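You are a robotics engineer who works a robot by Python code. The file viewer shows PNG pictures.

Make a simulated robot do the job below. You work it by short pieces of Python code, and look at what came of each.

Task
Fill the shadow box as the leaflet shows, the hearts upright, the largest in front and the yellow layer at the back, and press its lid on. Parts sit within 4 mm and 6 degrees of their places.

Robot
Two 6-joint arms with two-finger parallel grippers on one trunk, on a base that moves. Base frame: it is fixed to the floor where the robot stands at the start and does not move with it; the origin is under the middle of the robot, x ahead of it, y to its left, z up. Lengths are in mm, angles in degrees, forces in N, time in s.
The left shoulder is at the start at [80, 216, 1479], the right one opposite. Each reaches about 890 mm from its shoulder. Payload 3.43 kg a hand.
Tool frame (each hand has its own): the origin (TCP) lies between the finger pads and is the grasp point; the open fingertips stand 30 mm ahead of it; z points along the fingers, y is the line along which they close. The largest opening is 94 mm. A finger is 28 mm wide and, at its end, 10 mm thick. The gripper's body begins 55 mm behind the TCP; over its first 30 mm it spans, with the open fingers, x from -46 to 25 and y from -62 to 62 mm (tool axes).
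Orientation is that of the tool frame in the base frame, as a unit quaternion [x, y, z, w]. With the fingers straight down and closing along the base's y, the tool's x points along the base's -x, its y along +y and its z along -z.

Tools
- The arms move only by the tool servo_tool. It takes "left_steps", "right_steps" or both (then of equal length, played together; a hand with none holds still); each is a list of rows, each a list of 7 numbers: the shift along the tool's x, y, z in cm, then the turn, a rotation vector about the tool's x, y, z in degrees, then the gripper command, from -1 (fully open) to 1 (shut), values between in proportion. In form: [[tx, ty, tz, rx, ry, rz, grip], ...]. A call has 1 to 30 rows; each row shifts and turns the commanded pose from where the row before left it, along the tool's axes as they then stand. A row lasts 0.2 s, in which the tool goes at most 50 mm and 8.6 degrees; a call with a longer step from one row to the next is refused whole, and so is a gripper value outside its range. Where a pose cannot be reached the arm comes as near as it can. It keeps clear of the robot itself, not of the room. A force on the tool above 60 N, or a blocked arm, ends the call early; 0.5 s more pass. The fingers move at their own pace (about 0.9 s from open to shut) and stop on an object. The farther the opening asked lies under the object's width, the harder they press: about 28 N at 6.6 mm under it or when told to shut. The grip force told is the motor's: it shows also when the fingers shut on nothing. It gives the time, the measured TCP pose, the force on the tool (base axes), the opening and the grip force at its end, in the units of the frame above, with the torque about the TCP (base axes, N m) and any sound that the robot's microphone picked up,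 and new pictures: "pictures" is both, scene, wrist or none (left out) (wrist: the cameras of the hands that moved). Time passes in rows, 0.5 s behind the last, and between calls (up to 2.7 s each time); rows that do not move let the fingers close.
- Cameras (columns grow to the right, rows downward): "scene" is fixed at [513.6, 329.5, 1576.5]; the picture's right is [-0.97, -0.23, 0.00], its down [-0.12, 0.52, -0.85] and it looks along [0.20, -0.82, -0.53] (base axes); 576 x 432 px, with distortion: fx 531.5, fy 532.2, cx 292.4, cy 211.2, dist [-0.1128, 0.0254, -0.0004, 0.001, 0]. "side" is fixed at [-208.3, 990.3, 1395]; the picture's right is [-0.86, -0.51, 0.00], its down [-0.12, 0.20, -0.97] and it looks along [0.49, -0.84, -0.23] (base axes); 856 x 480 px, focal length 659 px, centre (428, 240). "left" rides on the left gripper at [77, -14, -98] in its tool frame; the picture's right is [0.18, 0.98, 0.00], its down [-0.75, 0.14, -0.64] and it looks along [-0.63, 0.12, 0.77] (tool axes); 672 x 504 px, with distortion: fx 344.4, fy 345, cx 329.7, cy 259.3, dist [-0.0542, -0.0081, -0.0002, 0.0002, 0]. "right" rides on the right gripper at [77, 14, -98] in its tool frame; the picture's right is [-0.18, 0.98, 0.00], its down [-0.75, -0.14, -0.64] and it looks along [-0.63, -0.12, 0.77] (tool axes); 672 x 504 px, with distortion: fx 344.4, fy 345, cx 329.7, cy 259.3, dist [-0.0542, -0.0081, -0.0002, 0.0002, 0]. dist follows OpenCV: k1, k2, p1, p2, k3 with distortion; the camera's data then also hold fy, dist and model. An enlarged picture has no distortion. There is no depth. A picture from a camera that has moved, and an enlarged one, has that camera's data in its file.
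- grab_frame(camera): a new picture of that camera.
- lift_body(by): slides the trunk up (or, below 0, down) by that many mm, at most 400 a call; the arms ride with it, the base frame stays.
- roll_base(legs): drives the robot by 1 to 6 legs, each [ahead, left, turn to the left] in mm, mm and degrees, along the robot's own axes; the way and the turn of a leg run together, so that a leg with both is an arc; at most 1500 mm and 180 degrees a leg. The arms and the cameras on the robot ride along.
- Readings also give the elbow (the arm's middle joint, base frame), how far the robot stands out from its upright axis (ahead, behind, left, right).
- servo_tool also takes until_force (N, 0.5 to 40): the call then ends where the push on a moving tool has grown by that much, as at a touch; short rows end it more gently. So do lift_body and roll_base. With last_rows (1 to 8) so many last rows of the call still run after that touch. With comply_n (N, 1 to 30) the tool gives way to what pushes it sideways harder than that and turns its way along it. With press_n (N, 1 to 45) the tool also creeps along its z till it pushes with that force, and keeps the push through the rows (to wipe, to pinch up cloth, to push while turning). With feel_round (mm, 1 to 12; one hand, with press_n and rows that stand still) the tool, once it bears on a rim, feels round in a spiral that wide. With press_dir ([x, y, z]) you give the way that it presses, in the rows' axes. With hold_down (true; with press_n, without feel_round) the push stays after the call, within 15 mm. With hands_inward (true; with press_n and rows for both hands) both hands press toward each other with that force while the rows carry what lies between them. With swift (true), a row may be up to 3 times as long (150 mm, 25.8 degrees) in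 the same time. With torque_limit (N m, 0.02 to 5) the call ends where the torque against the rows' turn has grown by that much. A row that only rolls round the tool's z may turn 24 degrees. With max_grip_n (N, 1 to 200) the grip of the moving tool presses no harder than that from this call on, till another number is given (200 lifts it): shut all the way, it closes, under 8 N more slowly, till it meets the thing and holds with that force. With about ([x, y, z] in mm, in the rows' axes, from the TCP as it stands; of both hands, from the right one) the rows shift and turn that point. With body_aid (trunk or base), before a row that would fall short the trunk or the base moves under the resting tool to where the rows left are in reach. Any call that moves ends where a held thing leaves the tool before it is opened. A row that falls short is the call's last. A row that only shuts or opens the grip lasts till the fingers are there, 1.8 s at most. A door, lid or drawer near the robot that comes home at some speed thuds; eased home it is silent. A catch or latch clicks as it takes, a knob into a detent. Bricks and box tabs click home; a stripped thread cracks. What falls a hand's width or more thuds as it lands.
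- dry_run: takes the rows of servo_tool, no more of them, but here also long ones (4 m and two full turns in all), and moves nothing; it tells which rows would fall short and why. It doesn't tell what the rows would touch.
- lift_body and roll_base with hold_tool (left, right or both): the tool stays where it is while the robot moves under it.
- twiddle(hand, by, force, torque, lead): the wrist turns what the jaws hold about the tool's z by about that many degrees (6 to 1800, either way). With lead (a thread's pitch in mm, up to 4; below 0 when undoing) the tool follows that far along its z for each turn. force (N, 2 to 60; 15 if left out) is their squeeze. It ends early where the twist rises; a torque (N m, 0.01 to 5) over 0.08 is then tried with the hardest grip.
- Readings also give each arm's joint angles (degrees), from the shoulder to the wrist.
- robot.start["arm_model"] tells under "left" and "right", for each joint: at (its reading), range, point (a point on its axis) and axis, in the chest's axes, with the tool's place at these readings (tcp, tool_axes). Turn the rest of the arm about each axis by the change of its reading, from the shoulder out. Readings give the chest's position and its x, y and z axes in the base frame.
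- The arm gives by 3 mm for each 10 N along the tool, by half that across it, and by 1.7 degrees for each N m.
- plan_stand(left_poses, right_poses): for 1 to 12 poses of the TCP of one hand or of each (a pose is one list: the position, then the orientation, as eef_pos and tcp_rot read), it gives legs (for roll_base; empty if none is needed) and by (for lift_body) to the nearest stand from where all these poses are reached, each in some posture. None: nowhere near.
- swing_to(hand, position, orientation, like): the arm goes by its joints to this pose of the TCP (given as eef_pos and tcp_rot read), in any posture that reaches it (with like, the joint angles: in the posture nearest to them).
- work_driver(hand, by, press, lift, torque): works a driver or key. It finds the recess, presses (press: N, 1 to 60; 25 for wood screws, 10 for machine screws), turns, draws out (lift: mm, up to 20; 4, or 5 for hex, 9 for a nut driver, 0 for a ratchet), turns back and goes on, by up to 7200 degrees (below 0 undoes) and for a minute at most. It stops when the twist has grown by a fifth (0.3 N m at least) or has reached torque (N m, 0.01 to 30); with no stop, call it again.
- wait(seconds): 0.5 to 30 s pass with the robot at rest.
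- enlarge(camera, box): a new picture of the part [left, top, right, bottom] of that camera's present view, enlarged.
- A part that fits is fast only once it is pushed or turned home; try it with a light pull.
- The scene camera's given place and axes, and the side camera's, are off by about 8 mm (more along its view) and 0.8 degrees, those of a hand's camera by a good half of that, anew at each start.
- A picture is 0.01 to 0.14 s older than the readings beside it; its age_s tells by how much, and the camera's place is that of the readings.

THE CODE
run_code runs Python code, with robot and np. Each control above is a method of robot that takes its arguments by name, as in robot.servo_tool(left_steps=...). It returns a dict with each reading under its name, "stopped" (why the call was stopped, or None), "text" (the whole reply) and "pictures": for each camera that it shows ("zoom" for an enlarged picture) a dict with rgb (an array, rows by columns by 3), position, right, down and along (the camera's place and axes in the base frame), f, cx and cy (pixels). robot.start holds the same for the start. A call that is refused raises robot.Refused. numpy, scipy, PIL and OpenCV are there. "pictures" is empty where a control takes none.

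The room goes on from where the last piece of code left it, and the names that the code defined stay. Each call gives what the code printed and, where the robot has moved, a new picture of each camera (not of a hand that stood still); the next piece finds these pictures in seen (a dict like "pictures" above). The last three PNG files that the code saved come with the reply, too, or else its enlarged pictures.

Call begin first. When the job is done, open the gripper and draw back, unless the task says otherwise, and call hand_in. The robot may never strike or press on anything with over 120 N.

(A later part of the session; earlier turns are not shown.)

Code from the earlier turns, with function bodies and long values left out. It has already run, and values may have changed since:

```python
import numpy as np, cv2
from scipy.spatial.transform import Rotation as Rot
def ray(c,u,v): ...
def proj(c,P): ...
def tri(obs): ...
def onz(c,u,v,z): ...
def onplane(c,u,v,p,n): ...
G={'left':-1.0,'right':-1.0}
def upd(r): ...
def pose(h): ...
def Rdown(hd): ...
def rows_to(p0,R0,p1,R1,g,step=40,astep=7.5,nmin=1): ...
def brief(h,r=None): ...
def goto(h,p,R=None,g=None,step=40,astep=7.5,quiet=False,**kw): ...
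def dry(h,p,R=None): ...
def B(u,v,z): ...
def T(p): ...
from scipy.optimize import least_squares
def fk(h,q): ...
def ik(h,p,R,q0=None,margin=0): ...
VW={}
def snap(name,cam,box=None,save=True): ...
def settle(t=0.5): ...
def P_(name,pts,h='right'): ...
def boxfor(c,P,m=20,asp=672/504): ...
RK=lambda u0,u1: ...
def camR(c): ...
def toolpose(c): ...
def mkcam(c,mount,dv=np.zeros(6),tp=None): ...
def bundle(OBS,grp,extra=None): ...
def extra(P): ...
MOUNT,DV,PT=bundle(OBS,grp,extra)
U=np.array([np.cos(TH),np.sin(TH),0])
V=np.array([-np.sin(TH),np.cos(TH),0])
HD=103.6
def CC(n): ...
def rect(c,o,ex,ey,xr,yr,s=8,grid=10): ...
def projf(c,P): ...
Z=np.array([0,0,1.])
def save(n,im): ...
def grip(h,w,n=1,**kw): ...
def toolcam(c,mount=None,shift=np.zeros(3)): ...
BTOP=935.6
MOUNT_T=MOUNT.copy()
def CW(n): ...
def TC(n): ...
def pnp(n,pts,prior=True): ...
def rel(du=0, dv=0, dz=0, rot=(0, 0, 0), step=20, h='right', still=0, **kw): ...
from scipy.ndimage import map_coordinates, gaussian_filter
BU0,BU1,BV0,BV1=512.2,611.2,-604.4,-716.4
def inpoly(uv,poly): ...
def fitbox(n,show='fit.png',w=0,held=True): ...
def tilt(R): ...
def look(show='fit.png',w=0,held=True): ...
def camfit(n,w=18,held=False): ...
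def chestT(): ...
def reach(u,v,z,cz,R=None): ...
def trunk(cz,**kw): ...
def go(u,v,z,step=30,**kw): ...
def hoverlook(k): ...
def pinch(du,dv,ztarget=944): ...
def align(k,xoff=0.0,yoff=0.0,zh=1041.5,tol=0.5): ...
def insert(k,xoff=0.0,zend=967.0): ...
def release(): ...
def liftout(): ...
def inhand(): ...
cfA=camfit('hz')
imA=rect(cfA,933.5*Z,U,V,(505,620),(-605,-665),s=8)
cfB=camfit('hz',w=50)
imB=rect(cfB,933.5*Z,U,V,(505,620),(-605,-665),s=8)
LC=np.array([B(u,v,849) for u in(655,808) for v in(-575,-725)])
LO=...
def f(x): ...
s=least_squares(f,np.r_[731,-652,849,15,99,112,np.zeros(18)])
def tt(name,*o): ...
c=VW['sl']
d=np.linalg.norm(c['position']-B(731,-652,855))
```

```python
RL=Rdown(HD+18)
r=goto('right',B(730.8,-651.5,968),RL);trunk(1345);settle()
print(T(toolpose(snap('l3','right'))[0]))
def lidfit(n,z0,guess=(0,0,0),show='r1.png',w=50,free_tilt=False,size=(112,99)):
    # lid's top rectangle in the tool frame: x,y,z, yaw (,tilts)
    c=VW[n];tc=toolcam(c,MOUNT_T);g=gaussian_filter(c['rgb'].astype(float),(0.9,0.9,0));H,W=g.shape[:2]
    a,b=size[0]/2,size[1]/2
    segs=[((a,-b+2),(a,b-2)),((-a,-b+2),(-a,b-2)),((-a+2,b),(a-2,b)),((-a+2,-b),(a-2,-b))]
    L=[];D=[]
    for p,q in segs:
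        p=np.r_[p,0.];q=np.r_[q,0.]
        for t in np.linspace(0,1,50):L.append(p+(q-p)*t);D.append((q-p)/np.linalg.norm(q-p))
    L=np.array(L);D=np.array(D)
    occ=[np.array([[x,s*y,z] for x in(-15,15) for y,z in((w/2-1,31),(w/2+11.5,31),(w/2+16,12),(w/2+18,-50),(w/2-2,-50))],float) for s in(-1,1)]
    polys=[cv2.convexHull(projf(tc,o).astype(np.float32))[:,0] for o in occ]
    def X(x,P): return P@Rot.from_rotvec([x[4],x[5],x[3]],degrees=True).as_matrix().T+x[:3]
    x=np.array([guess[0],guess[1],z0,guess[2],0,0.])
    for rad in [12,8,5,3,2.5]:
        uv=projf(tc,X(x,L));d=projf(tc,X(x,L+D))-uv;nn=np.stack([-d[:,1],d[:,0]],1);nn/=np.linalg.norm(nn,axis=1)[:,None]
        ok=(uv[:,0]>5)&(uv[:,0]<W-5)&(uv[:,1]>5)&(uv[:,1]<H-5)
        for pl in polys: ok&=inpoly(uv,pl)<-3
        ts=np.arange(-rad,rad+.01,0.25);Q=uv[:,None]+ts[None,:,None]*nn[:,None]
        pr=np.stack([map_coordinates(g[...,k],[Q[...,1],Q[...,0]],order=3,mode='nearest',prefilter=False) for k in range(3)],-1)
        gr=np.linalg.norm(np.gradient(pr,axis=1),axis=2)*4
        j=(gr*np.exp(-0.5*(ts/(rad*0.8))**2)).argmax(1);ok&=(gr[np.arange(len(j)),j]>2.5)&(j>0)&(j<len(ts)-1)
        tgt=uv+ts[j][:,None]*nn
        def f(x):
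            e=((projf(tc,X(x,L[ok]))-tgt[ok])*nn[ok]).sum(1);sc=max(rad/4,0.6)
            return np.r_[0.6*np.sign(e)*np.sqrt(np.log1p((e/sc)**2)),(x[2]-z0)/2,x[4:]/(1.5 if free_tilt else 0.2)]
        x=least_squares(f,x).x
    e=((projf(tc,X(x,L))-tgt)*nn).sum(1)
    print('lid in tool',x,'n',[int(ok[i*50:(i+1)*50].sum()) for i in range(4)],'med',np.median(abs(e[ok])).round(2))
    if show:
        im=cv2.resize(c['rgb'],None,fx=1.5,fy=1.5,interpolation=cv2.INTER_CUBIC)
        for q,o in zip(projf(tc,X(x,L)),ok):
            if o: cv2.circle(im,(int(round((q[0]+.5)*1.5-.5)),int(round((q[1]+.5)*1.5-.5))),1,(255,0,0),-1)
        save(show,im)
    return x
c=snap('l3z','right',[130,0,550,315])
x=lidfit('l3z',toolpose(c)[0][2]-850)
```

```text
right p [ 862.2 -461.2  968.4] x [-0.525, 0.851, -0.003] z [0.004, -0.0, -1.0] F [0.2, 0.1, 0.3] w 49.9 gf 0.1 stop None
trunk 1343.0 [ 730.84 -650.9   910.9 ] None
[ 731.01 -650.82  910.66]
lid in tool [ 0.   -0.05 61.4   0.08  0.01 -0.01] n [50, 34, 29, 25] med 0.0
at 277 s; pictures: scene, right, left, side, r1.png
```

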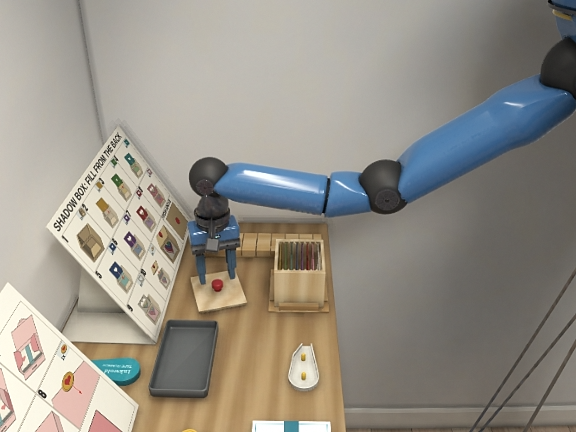

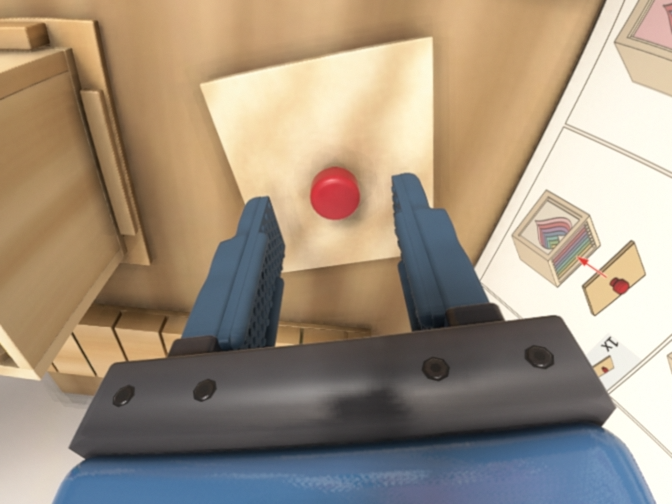

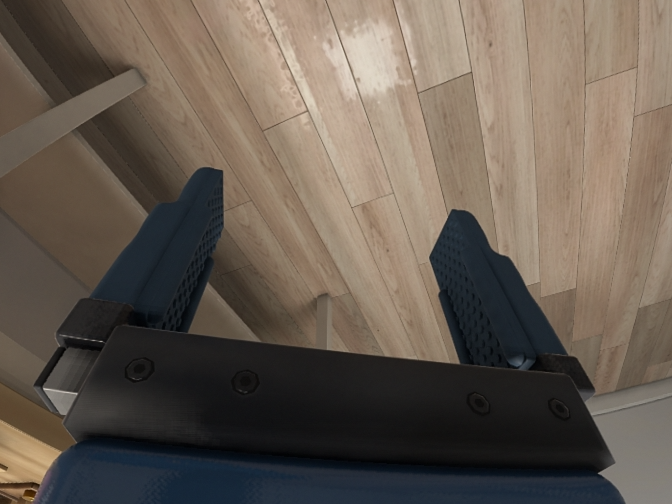

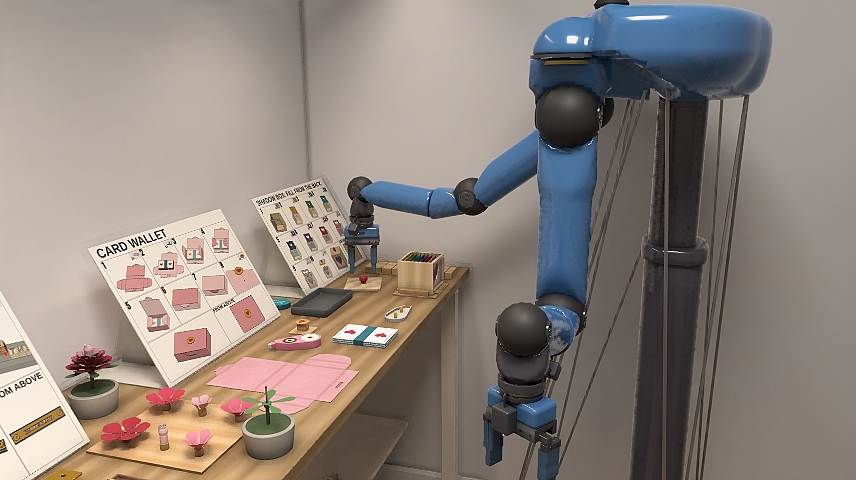

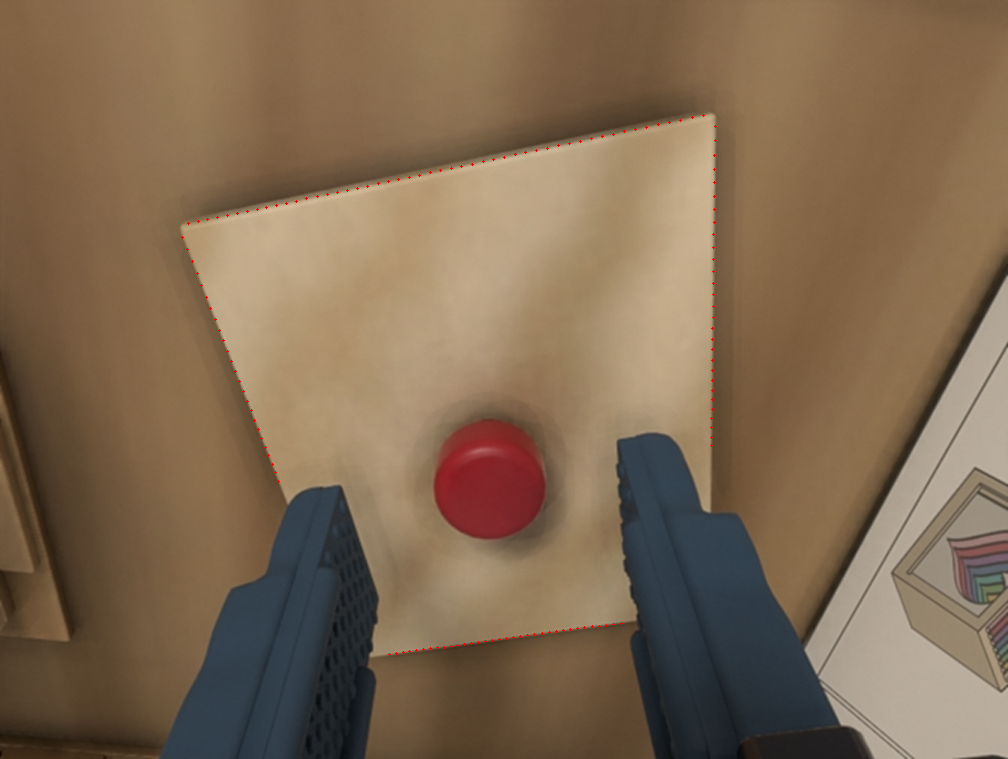

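```python
r=rel(0,0,-28,step=5,until_force=5,still=2)
if not r['stopped']:
    grip('right',0,n=3);r=settle();print('meanF',T(r['right_mean force']),'M',T(r['right_moment']))
    r=rel(0,0,30,step=8,still=2,until_force=15);r=settle();print('meanF',T(r['right_mean force']))
    c=snap('l4z','right',[110,0,570,345])
    x=lidfit('l4z',33.4,w=24,free_tilt=True)
    c=snap('sl','side',[330,240,400,290]);save('r3.png',c['rgb'])
```

```text
rel -> [ 731.47 -650.85  883.8 ] F(uvz) [-0.58 -0.27 -0.3 ] M [ 0.01 -0.01  0.03] w 49.9 gf 0.0 stop None []
right p [ 863.7 -460.6  883.3] x [-0.522, 0.853, -0.003] z [0.003, -0.002, -1.0] F [0.6, -0.8, -0.1] w 22.6 gf 28.1 stop None
meanF [ 0.02 -0.14  0.02] M [0.02 0.01 0.  ]
rel -> [ 731.33 -651.43  911.4 ] F(uvz) [ 0.29  0.34 -0.6 ] M [-0.02 -0.01  0.01] w 22.6 gf 27.8 stop None []
meanF [ 0.28 -0.06 -0.92]
lid in tool [ 0.8  -0.06 33.1   0.22  0.61 -0.54] n [50, 13, 50, 33] med 0.03
at 283 s; pictures: scene, right, side, r1.png, r3.png
```

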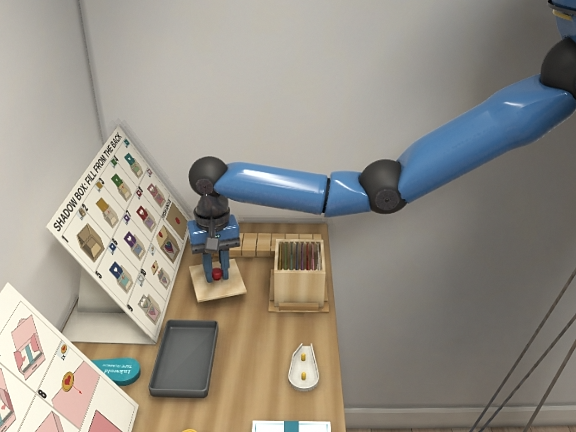

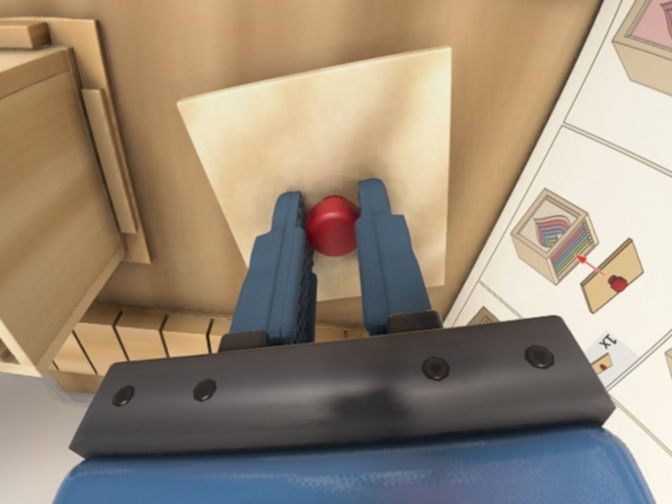

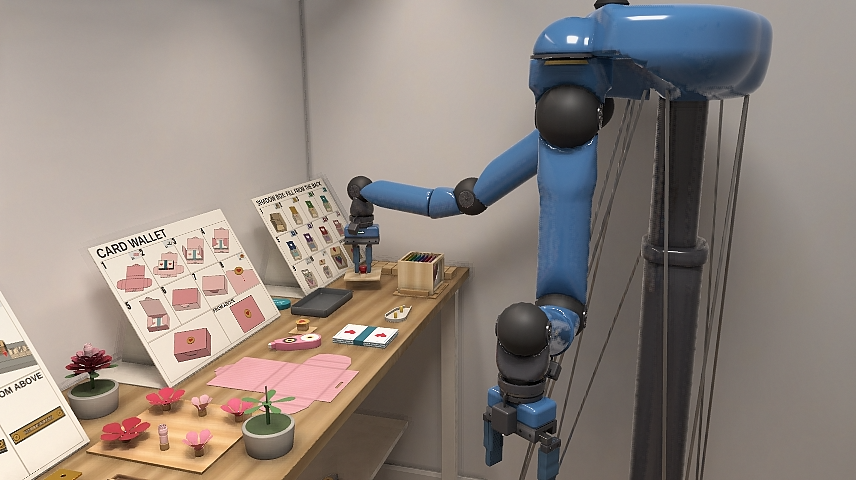

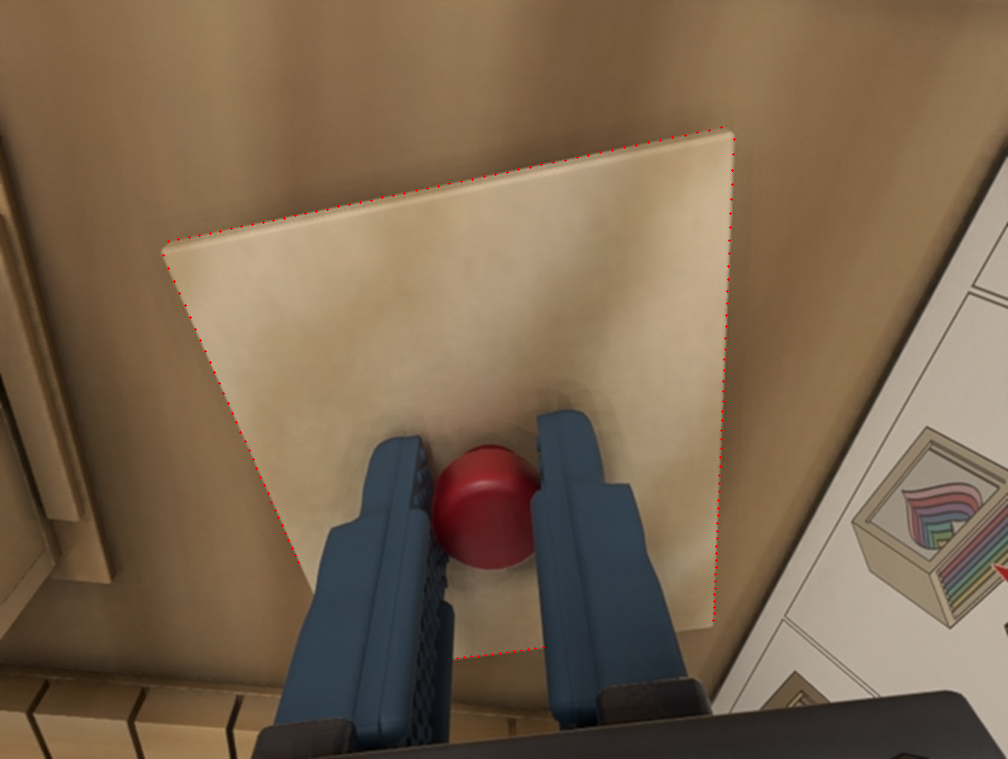

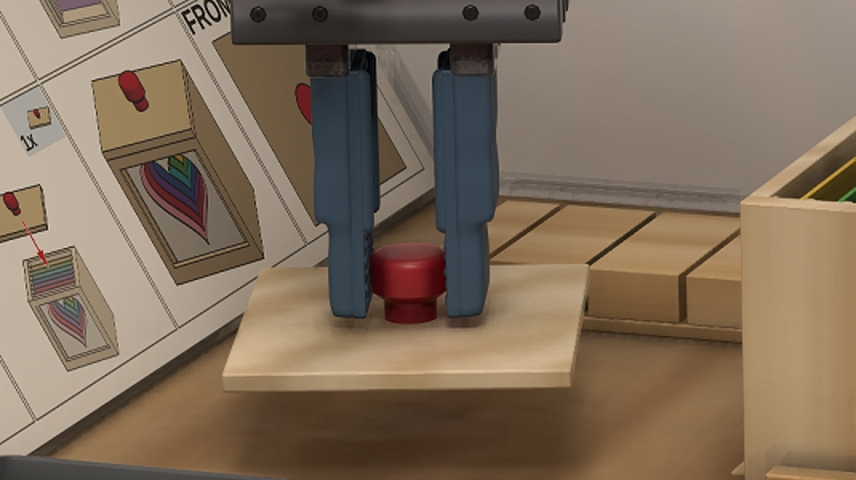

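```python
trunk(1480)
go(690,-655,1020,astep=5)
go(561.2,-659.2,1002);settle()
c=snap('h','right');c=snap('hz','right',[130,0,550,315]);save('r1.png',c['rgb'])
x=lidfit('hz',33.4,w=24,show=None,free_tilt=True)
c=snap('sz','scene',[255,205,345,315]);save('r2.png',c['rgb'])
c=snap('sl','side',[385,228,460,278]);save('r3.png',c['rgb'])
print(T(toolpose(VW['hz'])[0]),tilt(toolpose(VW['hz'])[1]))
```

```text
trunk 1479.1 [ 730.84 -650.9  1049.2 ] None
go [ 690.09 -654.32 1020.2 ] None []
go [ 559.57 -658.85 1002.4 ] None []
lid in tool [ 0.8  -0.13 33.14  0.22  0.49 -0.47] n [50, 13, 50, 33] med 0.03
[ 559.29 -659.   1002.99] [-0.27  0.19  0.07]
at 289 s; pictures: scene, right, left, side, r1.png, r2.png, r3.png
```

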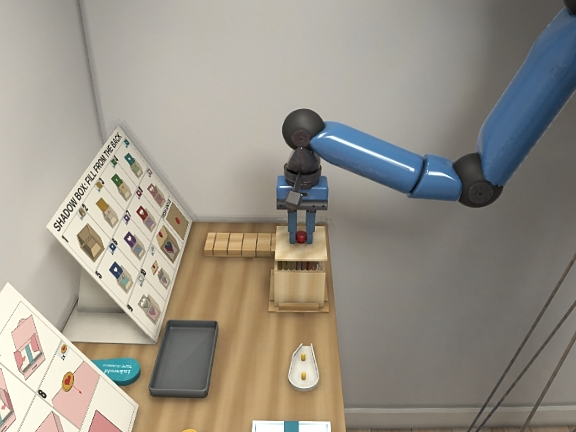

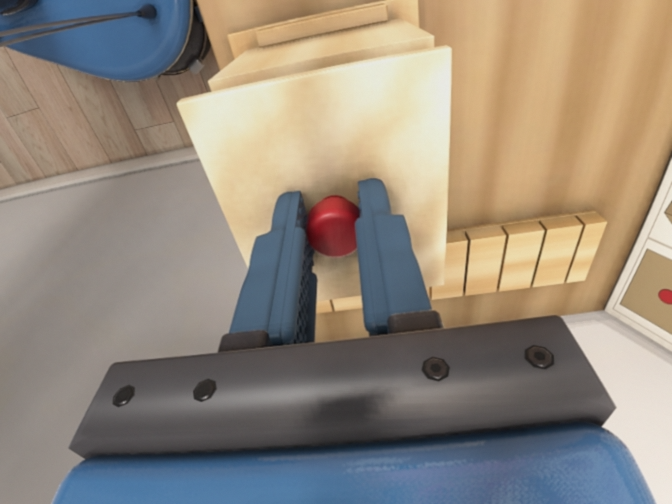

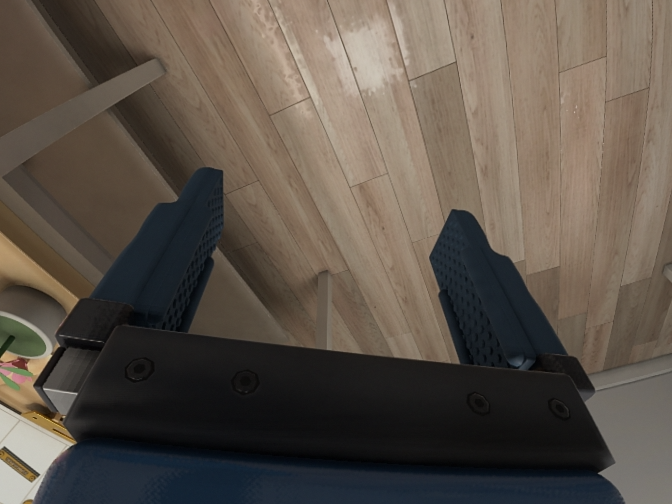

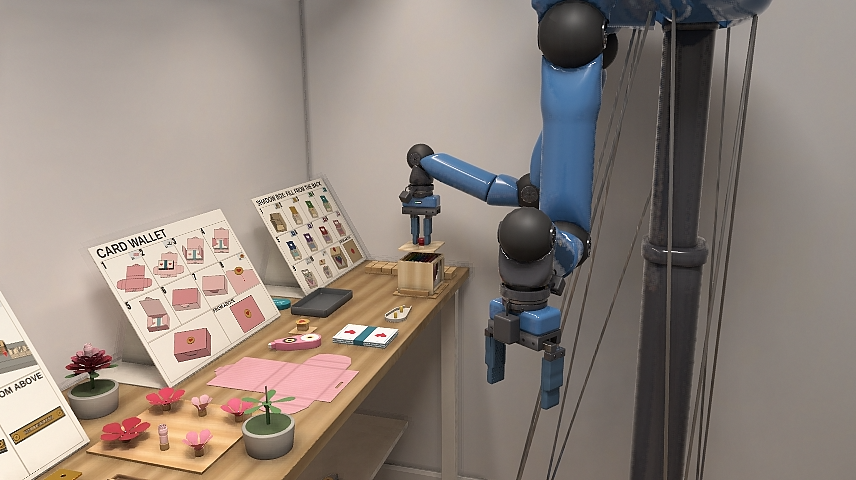

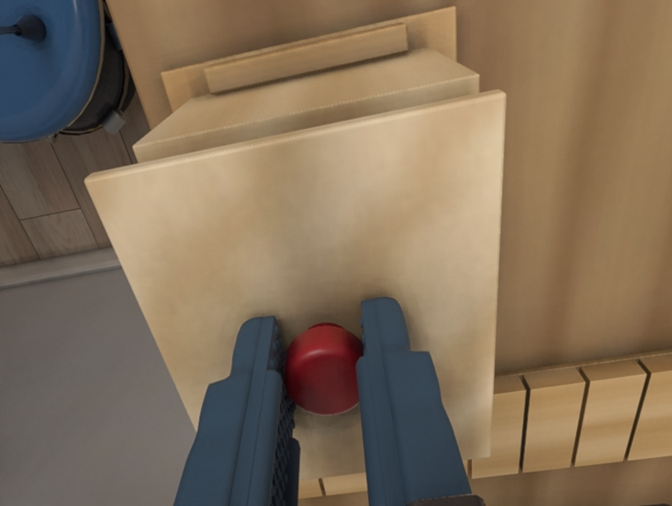

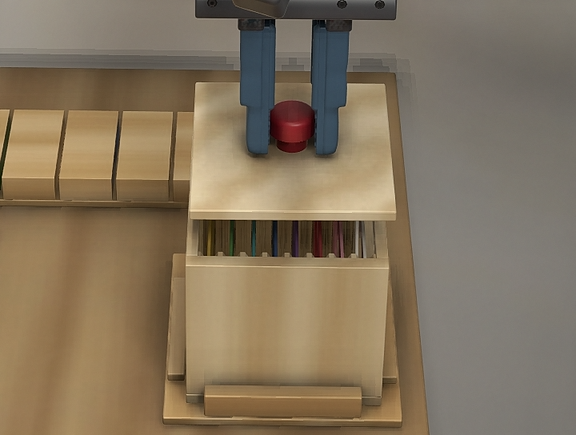

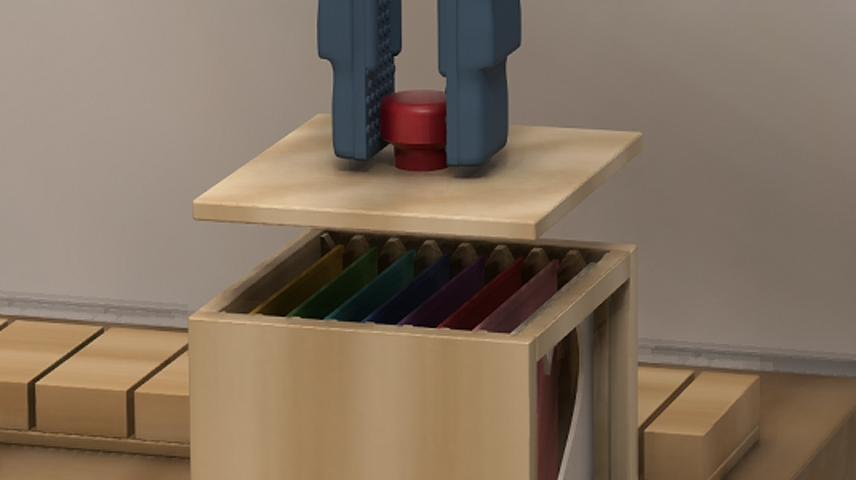

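```python
p,R,res=pnp('hz',[(B(BU0,BV0,BTOP),(133,146)),(B(BU1,BV0,BTOP),(479,74))])
print(T(p),tilt(R),res[:4])
tc=TC('hz')
print(onz(tc,85,180,33.3),onz(tc,506,93,33.3),onz(tc,490,457,33.3))
# lid vs box in the fixed cameras: horizontal offset for the given heights
zl=T(p)[2]-33.3
for nm,lid,box in [('sz',[(189,212),(396,213)],[(186,265),(389,267)]),('sl',[(193,203),(537,223),(642,132)],[(189,319),(531,344),(636,246)])]:
    c=VW[nm]
    for a,b in zip(lid,box):
        print(nm,T(onz(c,*a,zl))-T(onz(c,*b,BTOP)))
```

```text
[ 559.89 -659.71 1003.24] [-0.28  0.18  0.14] [ 0.08  0.37 -0.01 -0.29]
[ 55.66 -49.15  33.3 ] [55.63 49.5  33.3 ] [-56.34  49.18  33.3 ]
sz [-2.13  2.78 34.34]
sz [-2.08  2.02 34.34]
sl [-2.62  3.01 34.34]
sl [-1.46 -0.65 34.34]
sl [-1.59 -0.1  34.34]
at 289 s; pictures: none, as the robot has not moved
```

```python
r=rel(1.7,-0.4,-22.5,step=4,until_force=4,still=3)
c=snap('hz','right',[150,10,490,130]);save('r1.png',c['rgb'])
c=snap('sz','scene',[262,228,338,288]);save('r2.png',c['rgb'])
c=snap('sl','side',[390,235,455,275]);save('r3.png',c['rgb'])
print(T(toolpose(VW['hz'])[0]),tilt(toolpose(VW['hz'])[1]))
```

```text
rel -> [ 562.43 -659.75  979.3 ] F(uvz) [ 0.61 -0.46  0.2 ] M [ 0.01 -0.02  0.02] w 22.6 gf 28.0 stop None []
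[ 562.7  -659.55  979.93] [-0.28  0.22  0.11]
at 291 s; pictures: scene, right, side, r1.png, r2.png, r3.png
```

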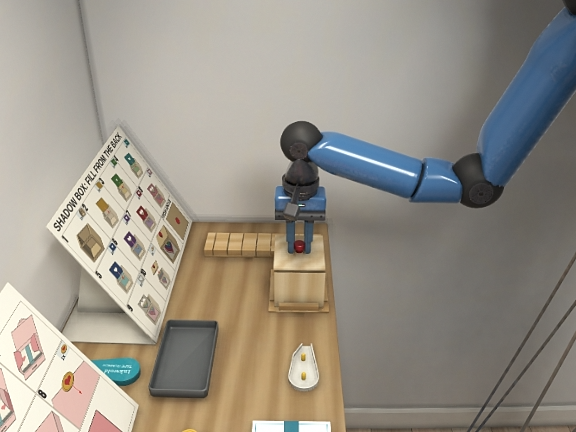

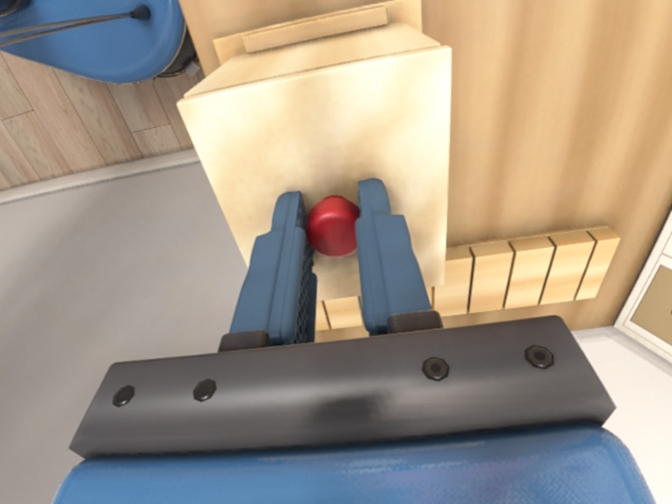

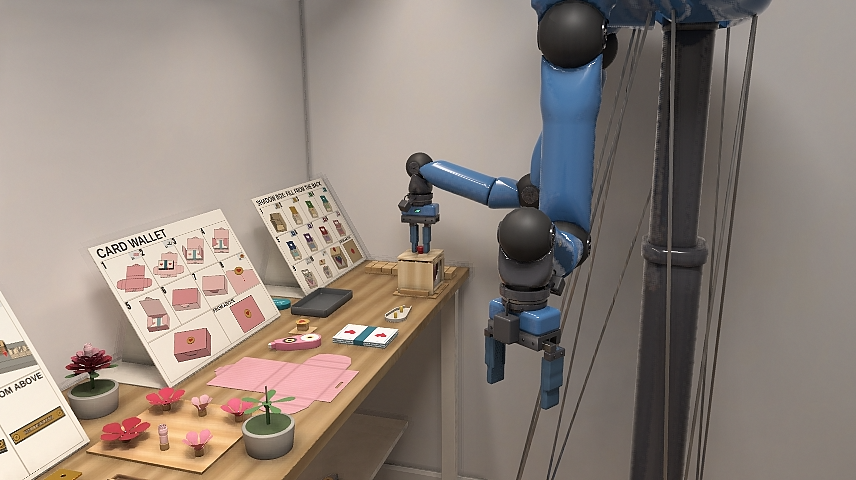

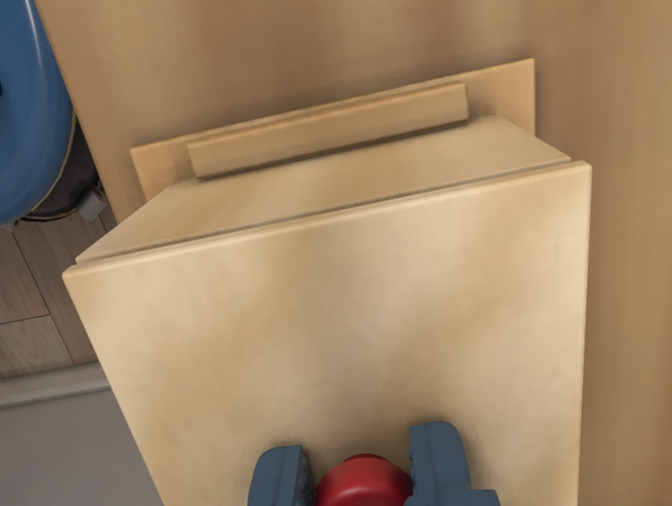

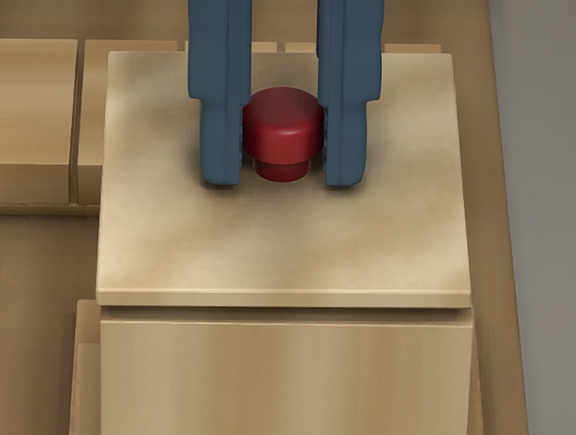

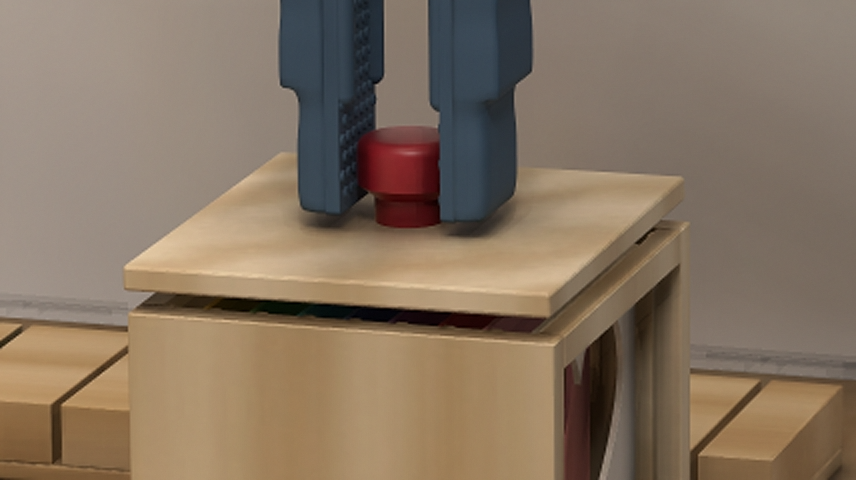

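```python
p,R,res=pnp('hz',[(B(BU0,BV0,BTOP),(76,259)),(B(BU1,BV0,BTOP),(571,157))])
print(T(p),tilt(R),res[:4])
tc=TC('hz')
print(onz(tc,62.5,276,33.3),onz(tc,591.5,166,33.3))
zl=T(p)[2]-33.3
for nm,lid,box in [('sz',[(96,290),(471,293)],[(100,319),(473,322)]),('sl',[(124,268),(550,295),(683,178)],[(130,312),(556,342),(690,223)])]:
    c=VW[nm]
    for a,b in zip(lid,box):
        print(nm,T(onz(c,*a,zl))-T(onz(c,*b,BTOP)))
```

```text
[ 562.81 -660.22  979.72] [-0.28  0.2   0.13] [ 0.05  0.06 -0.03 -0.03]
[ 55.38 -49.35  33.3 ] [55.48 49.48 33.3 ]
sz [ 0.82  1.37 10.82]
sz [ 0.96  1.37 10.82]
sl [ 0.38  2.62 10.82]
sl [ 1.2   0.67 10.82]
sl [ 1.66  0.37 10.82]
at 291 s; pictures: none, as the robot has not moved
```

```python
r=rel(-1.0,-0.1,0,still=3)
c=snap('hz','right',[150,10,490,130]);save('r1.png',c['rgb'])
r=rel(0,0,-9,step=0.7,until_force=7,still=2)
print(r['text'])
r=settle();print('meanF',T(r['right_mean force']),'M',T(r['right_moment']),T(pose('right')[0]))
c=snap('sz','scene',[262,228,338,288]);save('r2.png',c['rgb'])
c=snap('sl','side',[390,235,455,275]);save('r3.png',c['rgb'])
```

```text
rel -> [ 560.84 -660.81  979.6 ] F(uvz) [-0.15  0.24 -0.6 ] M [ 0.01 -0.04  0.  ] w 22.6 gf 28.1 stop None []
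rel -> [ 561.63 -659.25  975.3 ] F(uvz) [-0.44 -0.1   0.8 ] M [-0.04 -0.1  -0.03] w 22.6 gf 28.1 stop stopped in row 13 (right hand): the force on the tool changed by as much as was asked; the commanded pose now lies on the row's line, as far along as the tool got []
time: 294.9
left_eef_pos: [121.7, 171.2, 992.0]
left_tcp_rot: [-0.575, 0.818, 0.0, 0.0]
left_force: [0.7, 0.0, -0.1]
left_moment: [0.03, 0.02, 0.0]
left_gripper_width: 94.0
left_gripper_force: 0.1
left_joint angles: [86.9, -5.7, 0.0, 117.6, 0.1, -111.8, -29.2]
left_elbow: [172.7, -131.9, 1115.4]
right_eef_pos: [700.9, -508.7, 975.3]
right_tcp_rot: [0.617, 0.787, 0.0, -0.001]
right_force: [-0.4, -0.2, 0.8]
right_moment: [-0.01, -0.11, -0.03]
right_gripper_width: 22.6
right_gripper_force: 28.1
right_joint angles: [6.3, 13.7, 0.0, 91.1, 0.1, -104.8, 82.4]
right_elbow: [386.5, -547.4, 1133.8]
right joints allow a turn about the tool's z of: [90.0, -250.0]
trunk travel left (down, up): [-810.0, 30.0]
robot x, y, heading: [143.0, -362.5, 12.6]
stands out: [564.0, 367.0, 573.0, 351.0]
chest position: [140.8, -362.6, 1478.8]
chest axes: [[0.9766, 0.215, 0.0], [-0.215, 0.9766, -0.0001], [-0.0001, 0.0001, 1.0]]
stopped in row 13 (right hand): the force on the tool changed by as much as was asked; the commanded pose now lies on the row's line, as far along as the tool got
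meanF [-0.35 -0.39  1.07] M [ 0.02 -0.09 -0.04] [ 561.73 -659.27  975.3 ]
at 295 s; pictures: scene, right, side, r1.png, r2.png, r3.png
```

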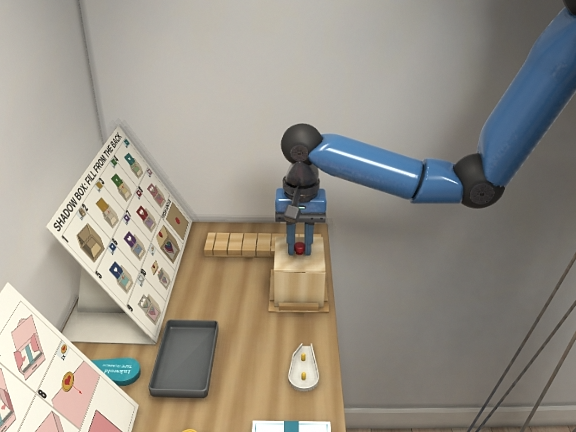

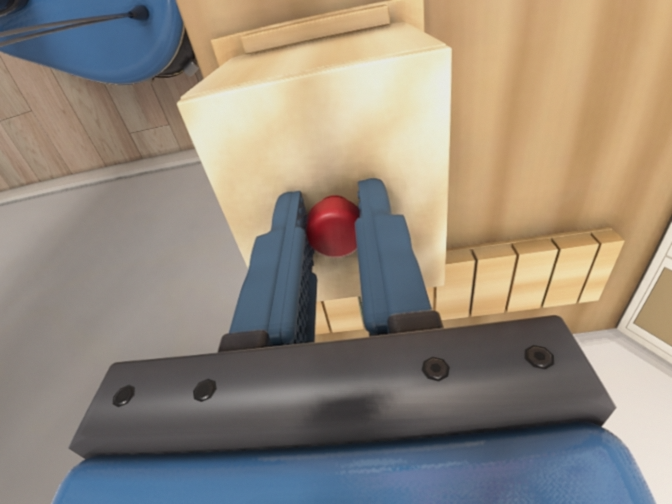

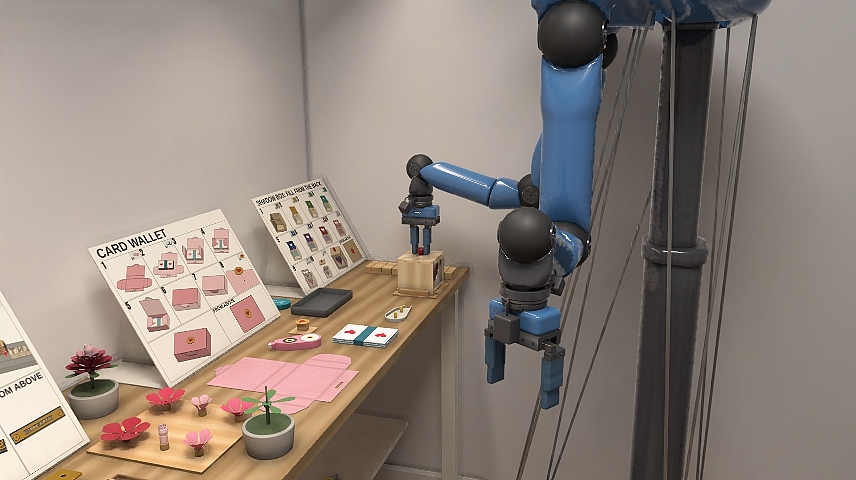

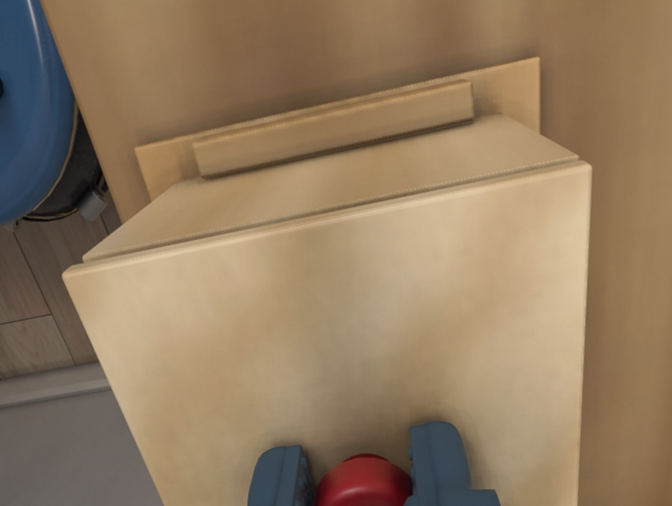

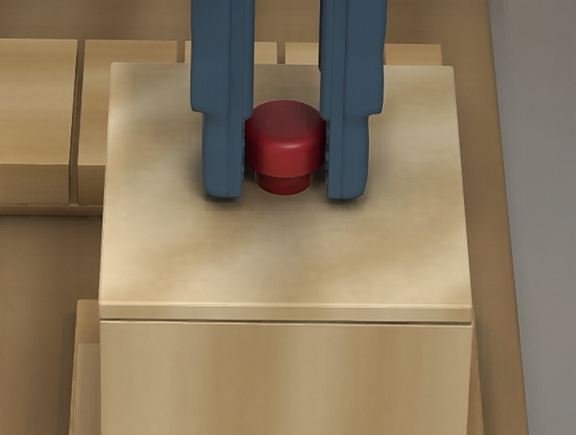

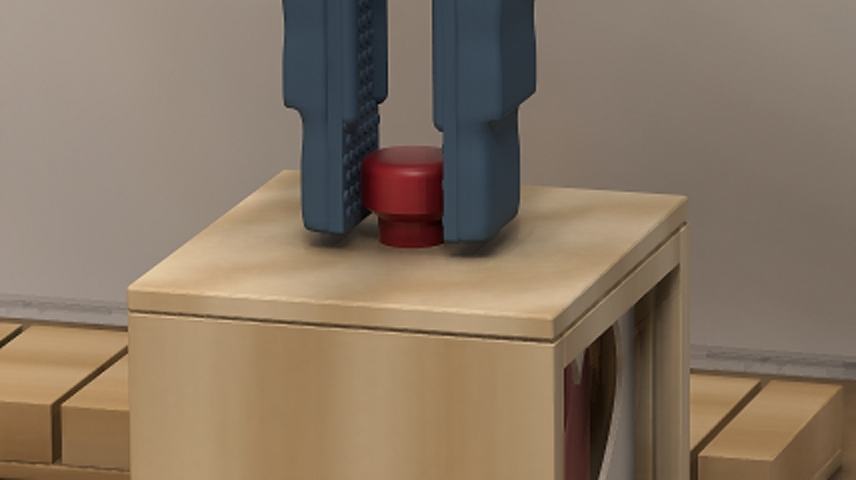

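```python
r=upd(robot.servo_tool(right_steps=[[0,0,0,0,0,0,1]]*12,press_n=25))
print(r['text'])
c=snap('sz','scene',[262,228,338,288]);save('r2.png',c['rgb'])
c=snap('sl','side',[390,235,455,275]);save('r3.png',c['rgb'])
```

```text
time: 297.9
left_eef_pos: [119.7, 171.5, 993.0]
left_tcp_rot: [-0.575, 0.818, -0.001, 0.002]
left_force: [0.0, 0.7, -1.0]
left_mean force: [-0.08, -0.1, -0.11]
left_moment: [-0.02, -0.02, -0.02]
left_gripper_width: 94.0
left_gripper_force: 0.2
left_joint angles: [86.9, -5.7, 0.0, 117.5, 0.1, -111.8, -29.2]
left_elbow: [172.7, -131.9, 1115.4]
right_eef_pos: [701.2, -508.7, 972.1]
right_tcp_rot: [0.617, 0.787, 0.001, 0.002]
right_force: [-2.3, -2.1, 25.4]
right_mean force: [-2.68, -1.8, 20.36]
right_moment: [-0.09, 0.27, 0.01]
right_gripper_width: 22.6
right_gripper_force: 28.4
right_joint angles: [6.3, 14.0, 0.0, 89.6, 0.0, -103.7, 82.4]
right_elbow: [386.3, -542.3, 1135.1]
right joints allow a turn about the tool's z of: [90.0, -250.0]
trunk travel left (down, up): [-810.0, 30.0]
robot x, y, heading: [143.0, -362.5, 12.6]
stands out: [564.0, 367.0, 573.0, 351.0]
chest position: [136.8, -362.5, 1478.0]
chest axes: [[0.9766, 0.215, 0.0029], [-0.215, 0.9766, -0.0011], [-0.003, 0.0004, 1.0]]
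heard: snap
at 298 s; pictures: scene, right, side, r2.png, r3.png
```

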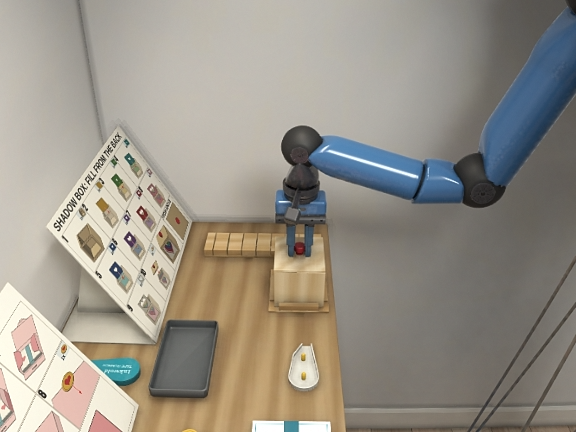

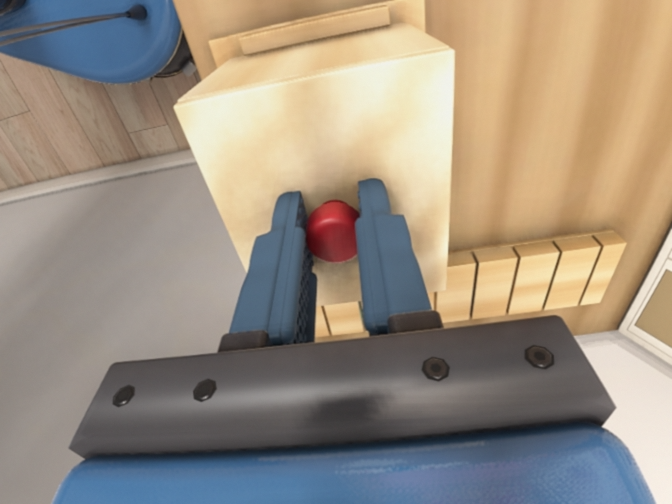

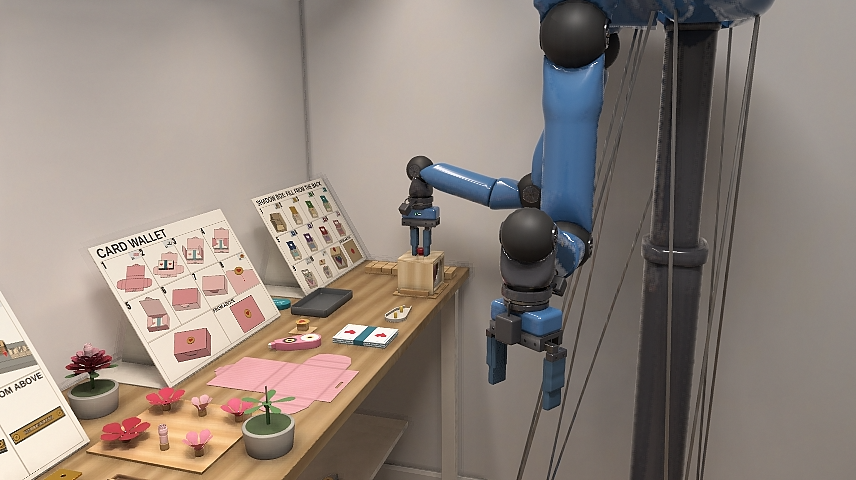

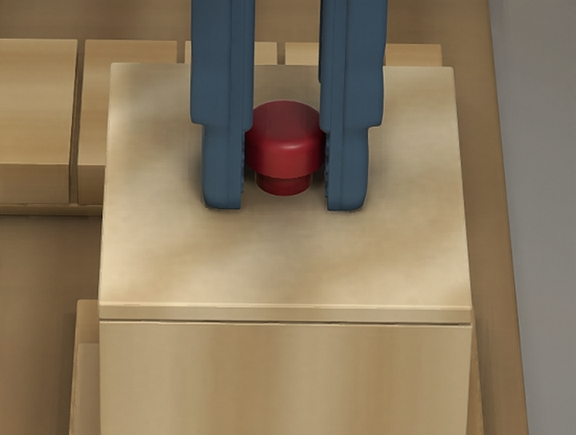

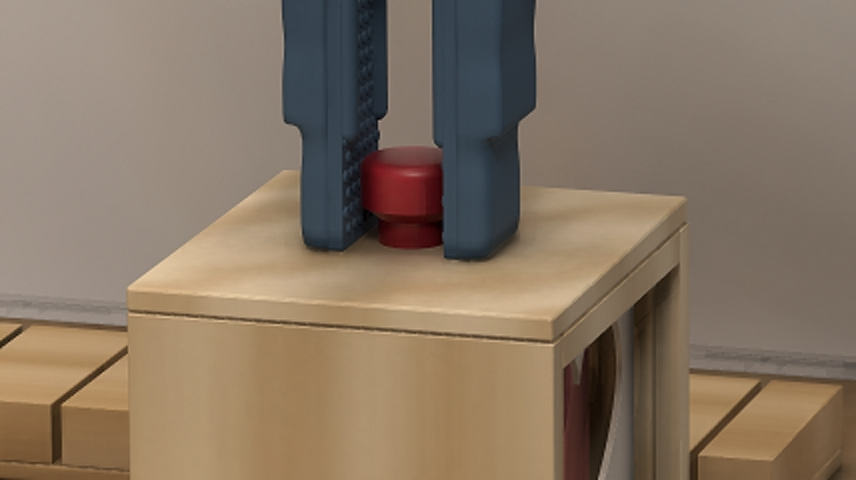

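```python
r=settle();F=r['right_mean force'][2];print(F)
for i in range(4):
    if F<5: break
    r=rel(0,0,min(4,(F-3)*0.28),step=2,still=3);r=settle();F=r['right_mean force'][2];print(F)
r=grip('right',60,n=2);print([l for l in r['text'].split('\n') if 'heard' in l])
r=rel(0,0,45,step=10,still=2)
grip('right',94,n=1)
c=snap('sl','side',[385,235,460,305]);save('r3.png',c['rgb'])
```

```text
25.04
rel -> [ 561.77 -659.08  972.2 ] F(uvz) [-0.5  -1.22 16.2 ] M [0.04 0.15 0.01] w 22.6 gf 27.5 stop None []
16.81
rel -> [ 561.6  -658.93  972.3 ] F(uvz) [-0.41 -0.    8.5 ] M [-0.02  0.    0.01] w 22.6 gf 28.6 stop None []
8.97
rel -> [ 561.6  -658.93  972.3 ] F(uvz) [-0.37  0.6   4.9 ] M [-0.04 -0.04 -0.02] w 22.6 gf 27.1 stop None []
4.56
right p [ 700.9 -508.3  972.3] x [-0.239, 0.971, -0.002] z [0.002, -0.001, -1.0] F [-0.1, -0.7, -0.1] w 60.4 gf 0.0 stop None
[]
rel -> [ 562.17 -659.58 1013.6 ] F(uvz) [-0.43 -0.51 -0.3 ] M [ 0.02 -0.01  0.  ] w 60.4 gf 0.0 stop None []
right p [ 701.8 -508.8 1013.7] x [-0.239, 0.971, -0.002] z [0.002, -0.001, -1.0] F [0.2, 0.0, -0.3] w 94.3 gf 0.1 stop None
at 307 s; pictures: scene, right, side, r3.png
```

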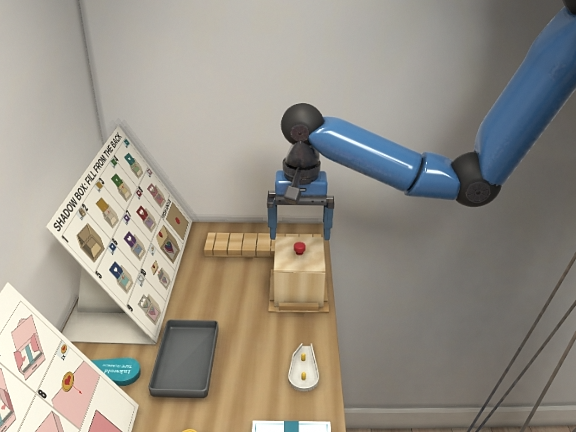

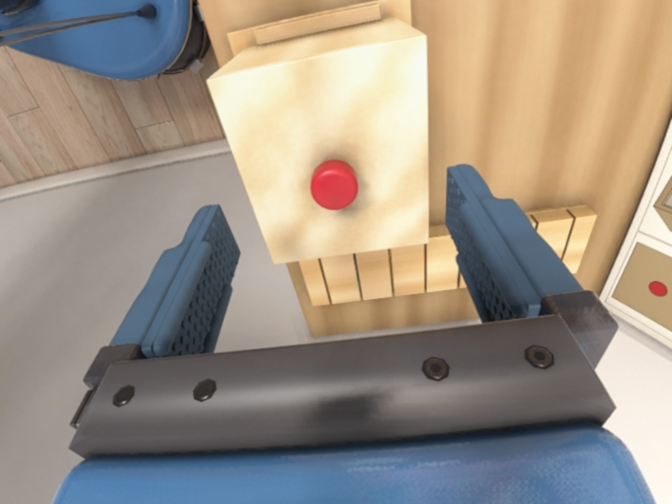

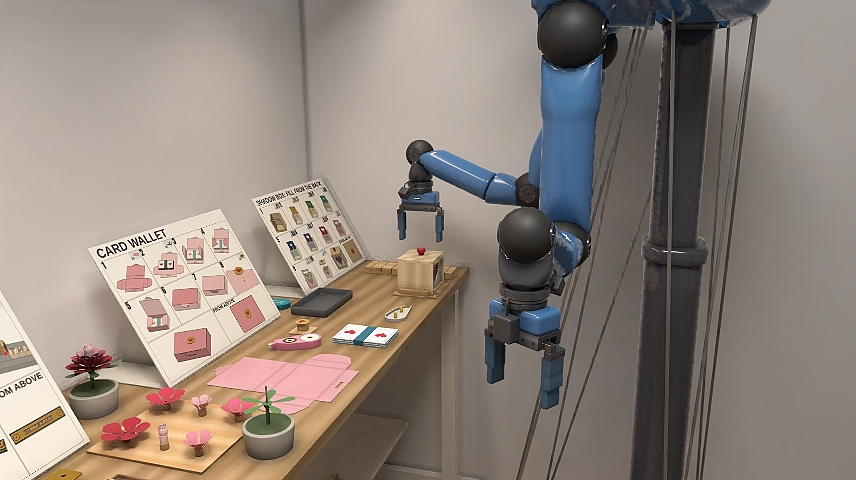

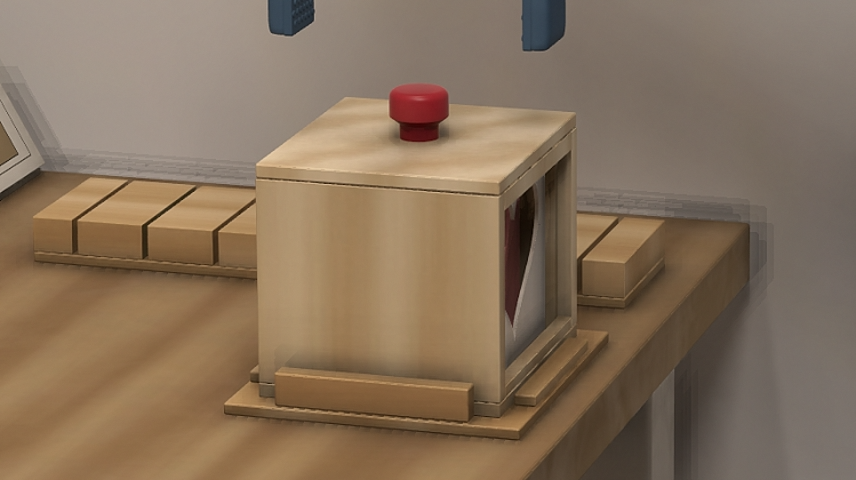

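```python
go(500,-660,1008);go(415,-660,995)
r=goto('right',B(415,-660,990),Rdown(HD+90))
def Rt(deg): return Rot.from_rotvec(-V*deg,degrees=True).as_matrix()@Rdown(HD+90)
print(T(Rt(30)[:,2]))
for deg,u,z in [(35,420,860),(30,420,870),(25,420,880),(20,420,890)]:
    print(deg,dry('right',B(u,-660,z),Rt(deg))[:200])
```

```text
go [ 498.89 -660.02 1008.1 ] None []
go [ 413.05 -659.72  996.3 ] None []
right p [ 560.8 -543.8  988.7] x [-0.972, -0.236, 0.006] z [-0.006, -0.001, -1.0] F [-0.5, -0.1, 0.7] w 94.3 gf 0.0 stop None
[ 0.5  -0.   -0.87]
35 every row is in reach
30 every row is in reach
25 every row is in reach
20 every row is in reach
at 312 s; pictures: scene, right, side
```

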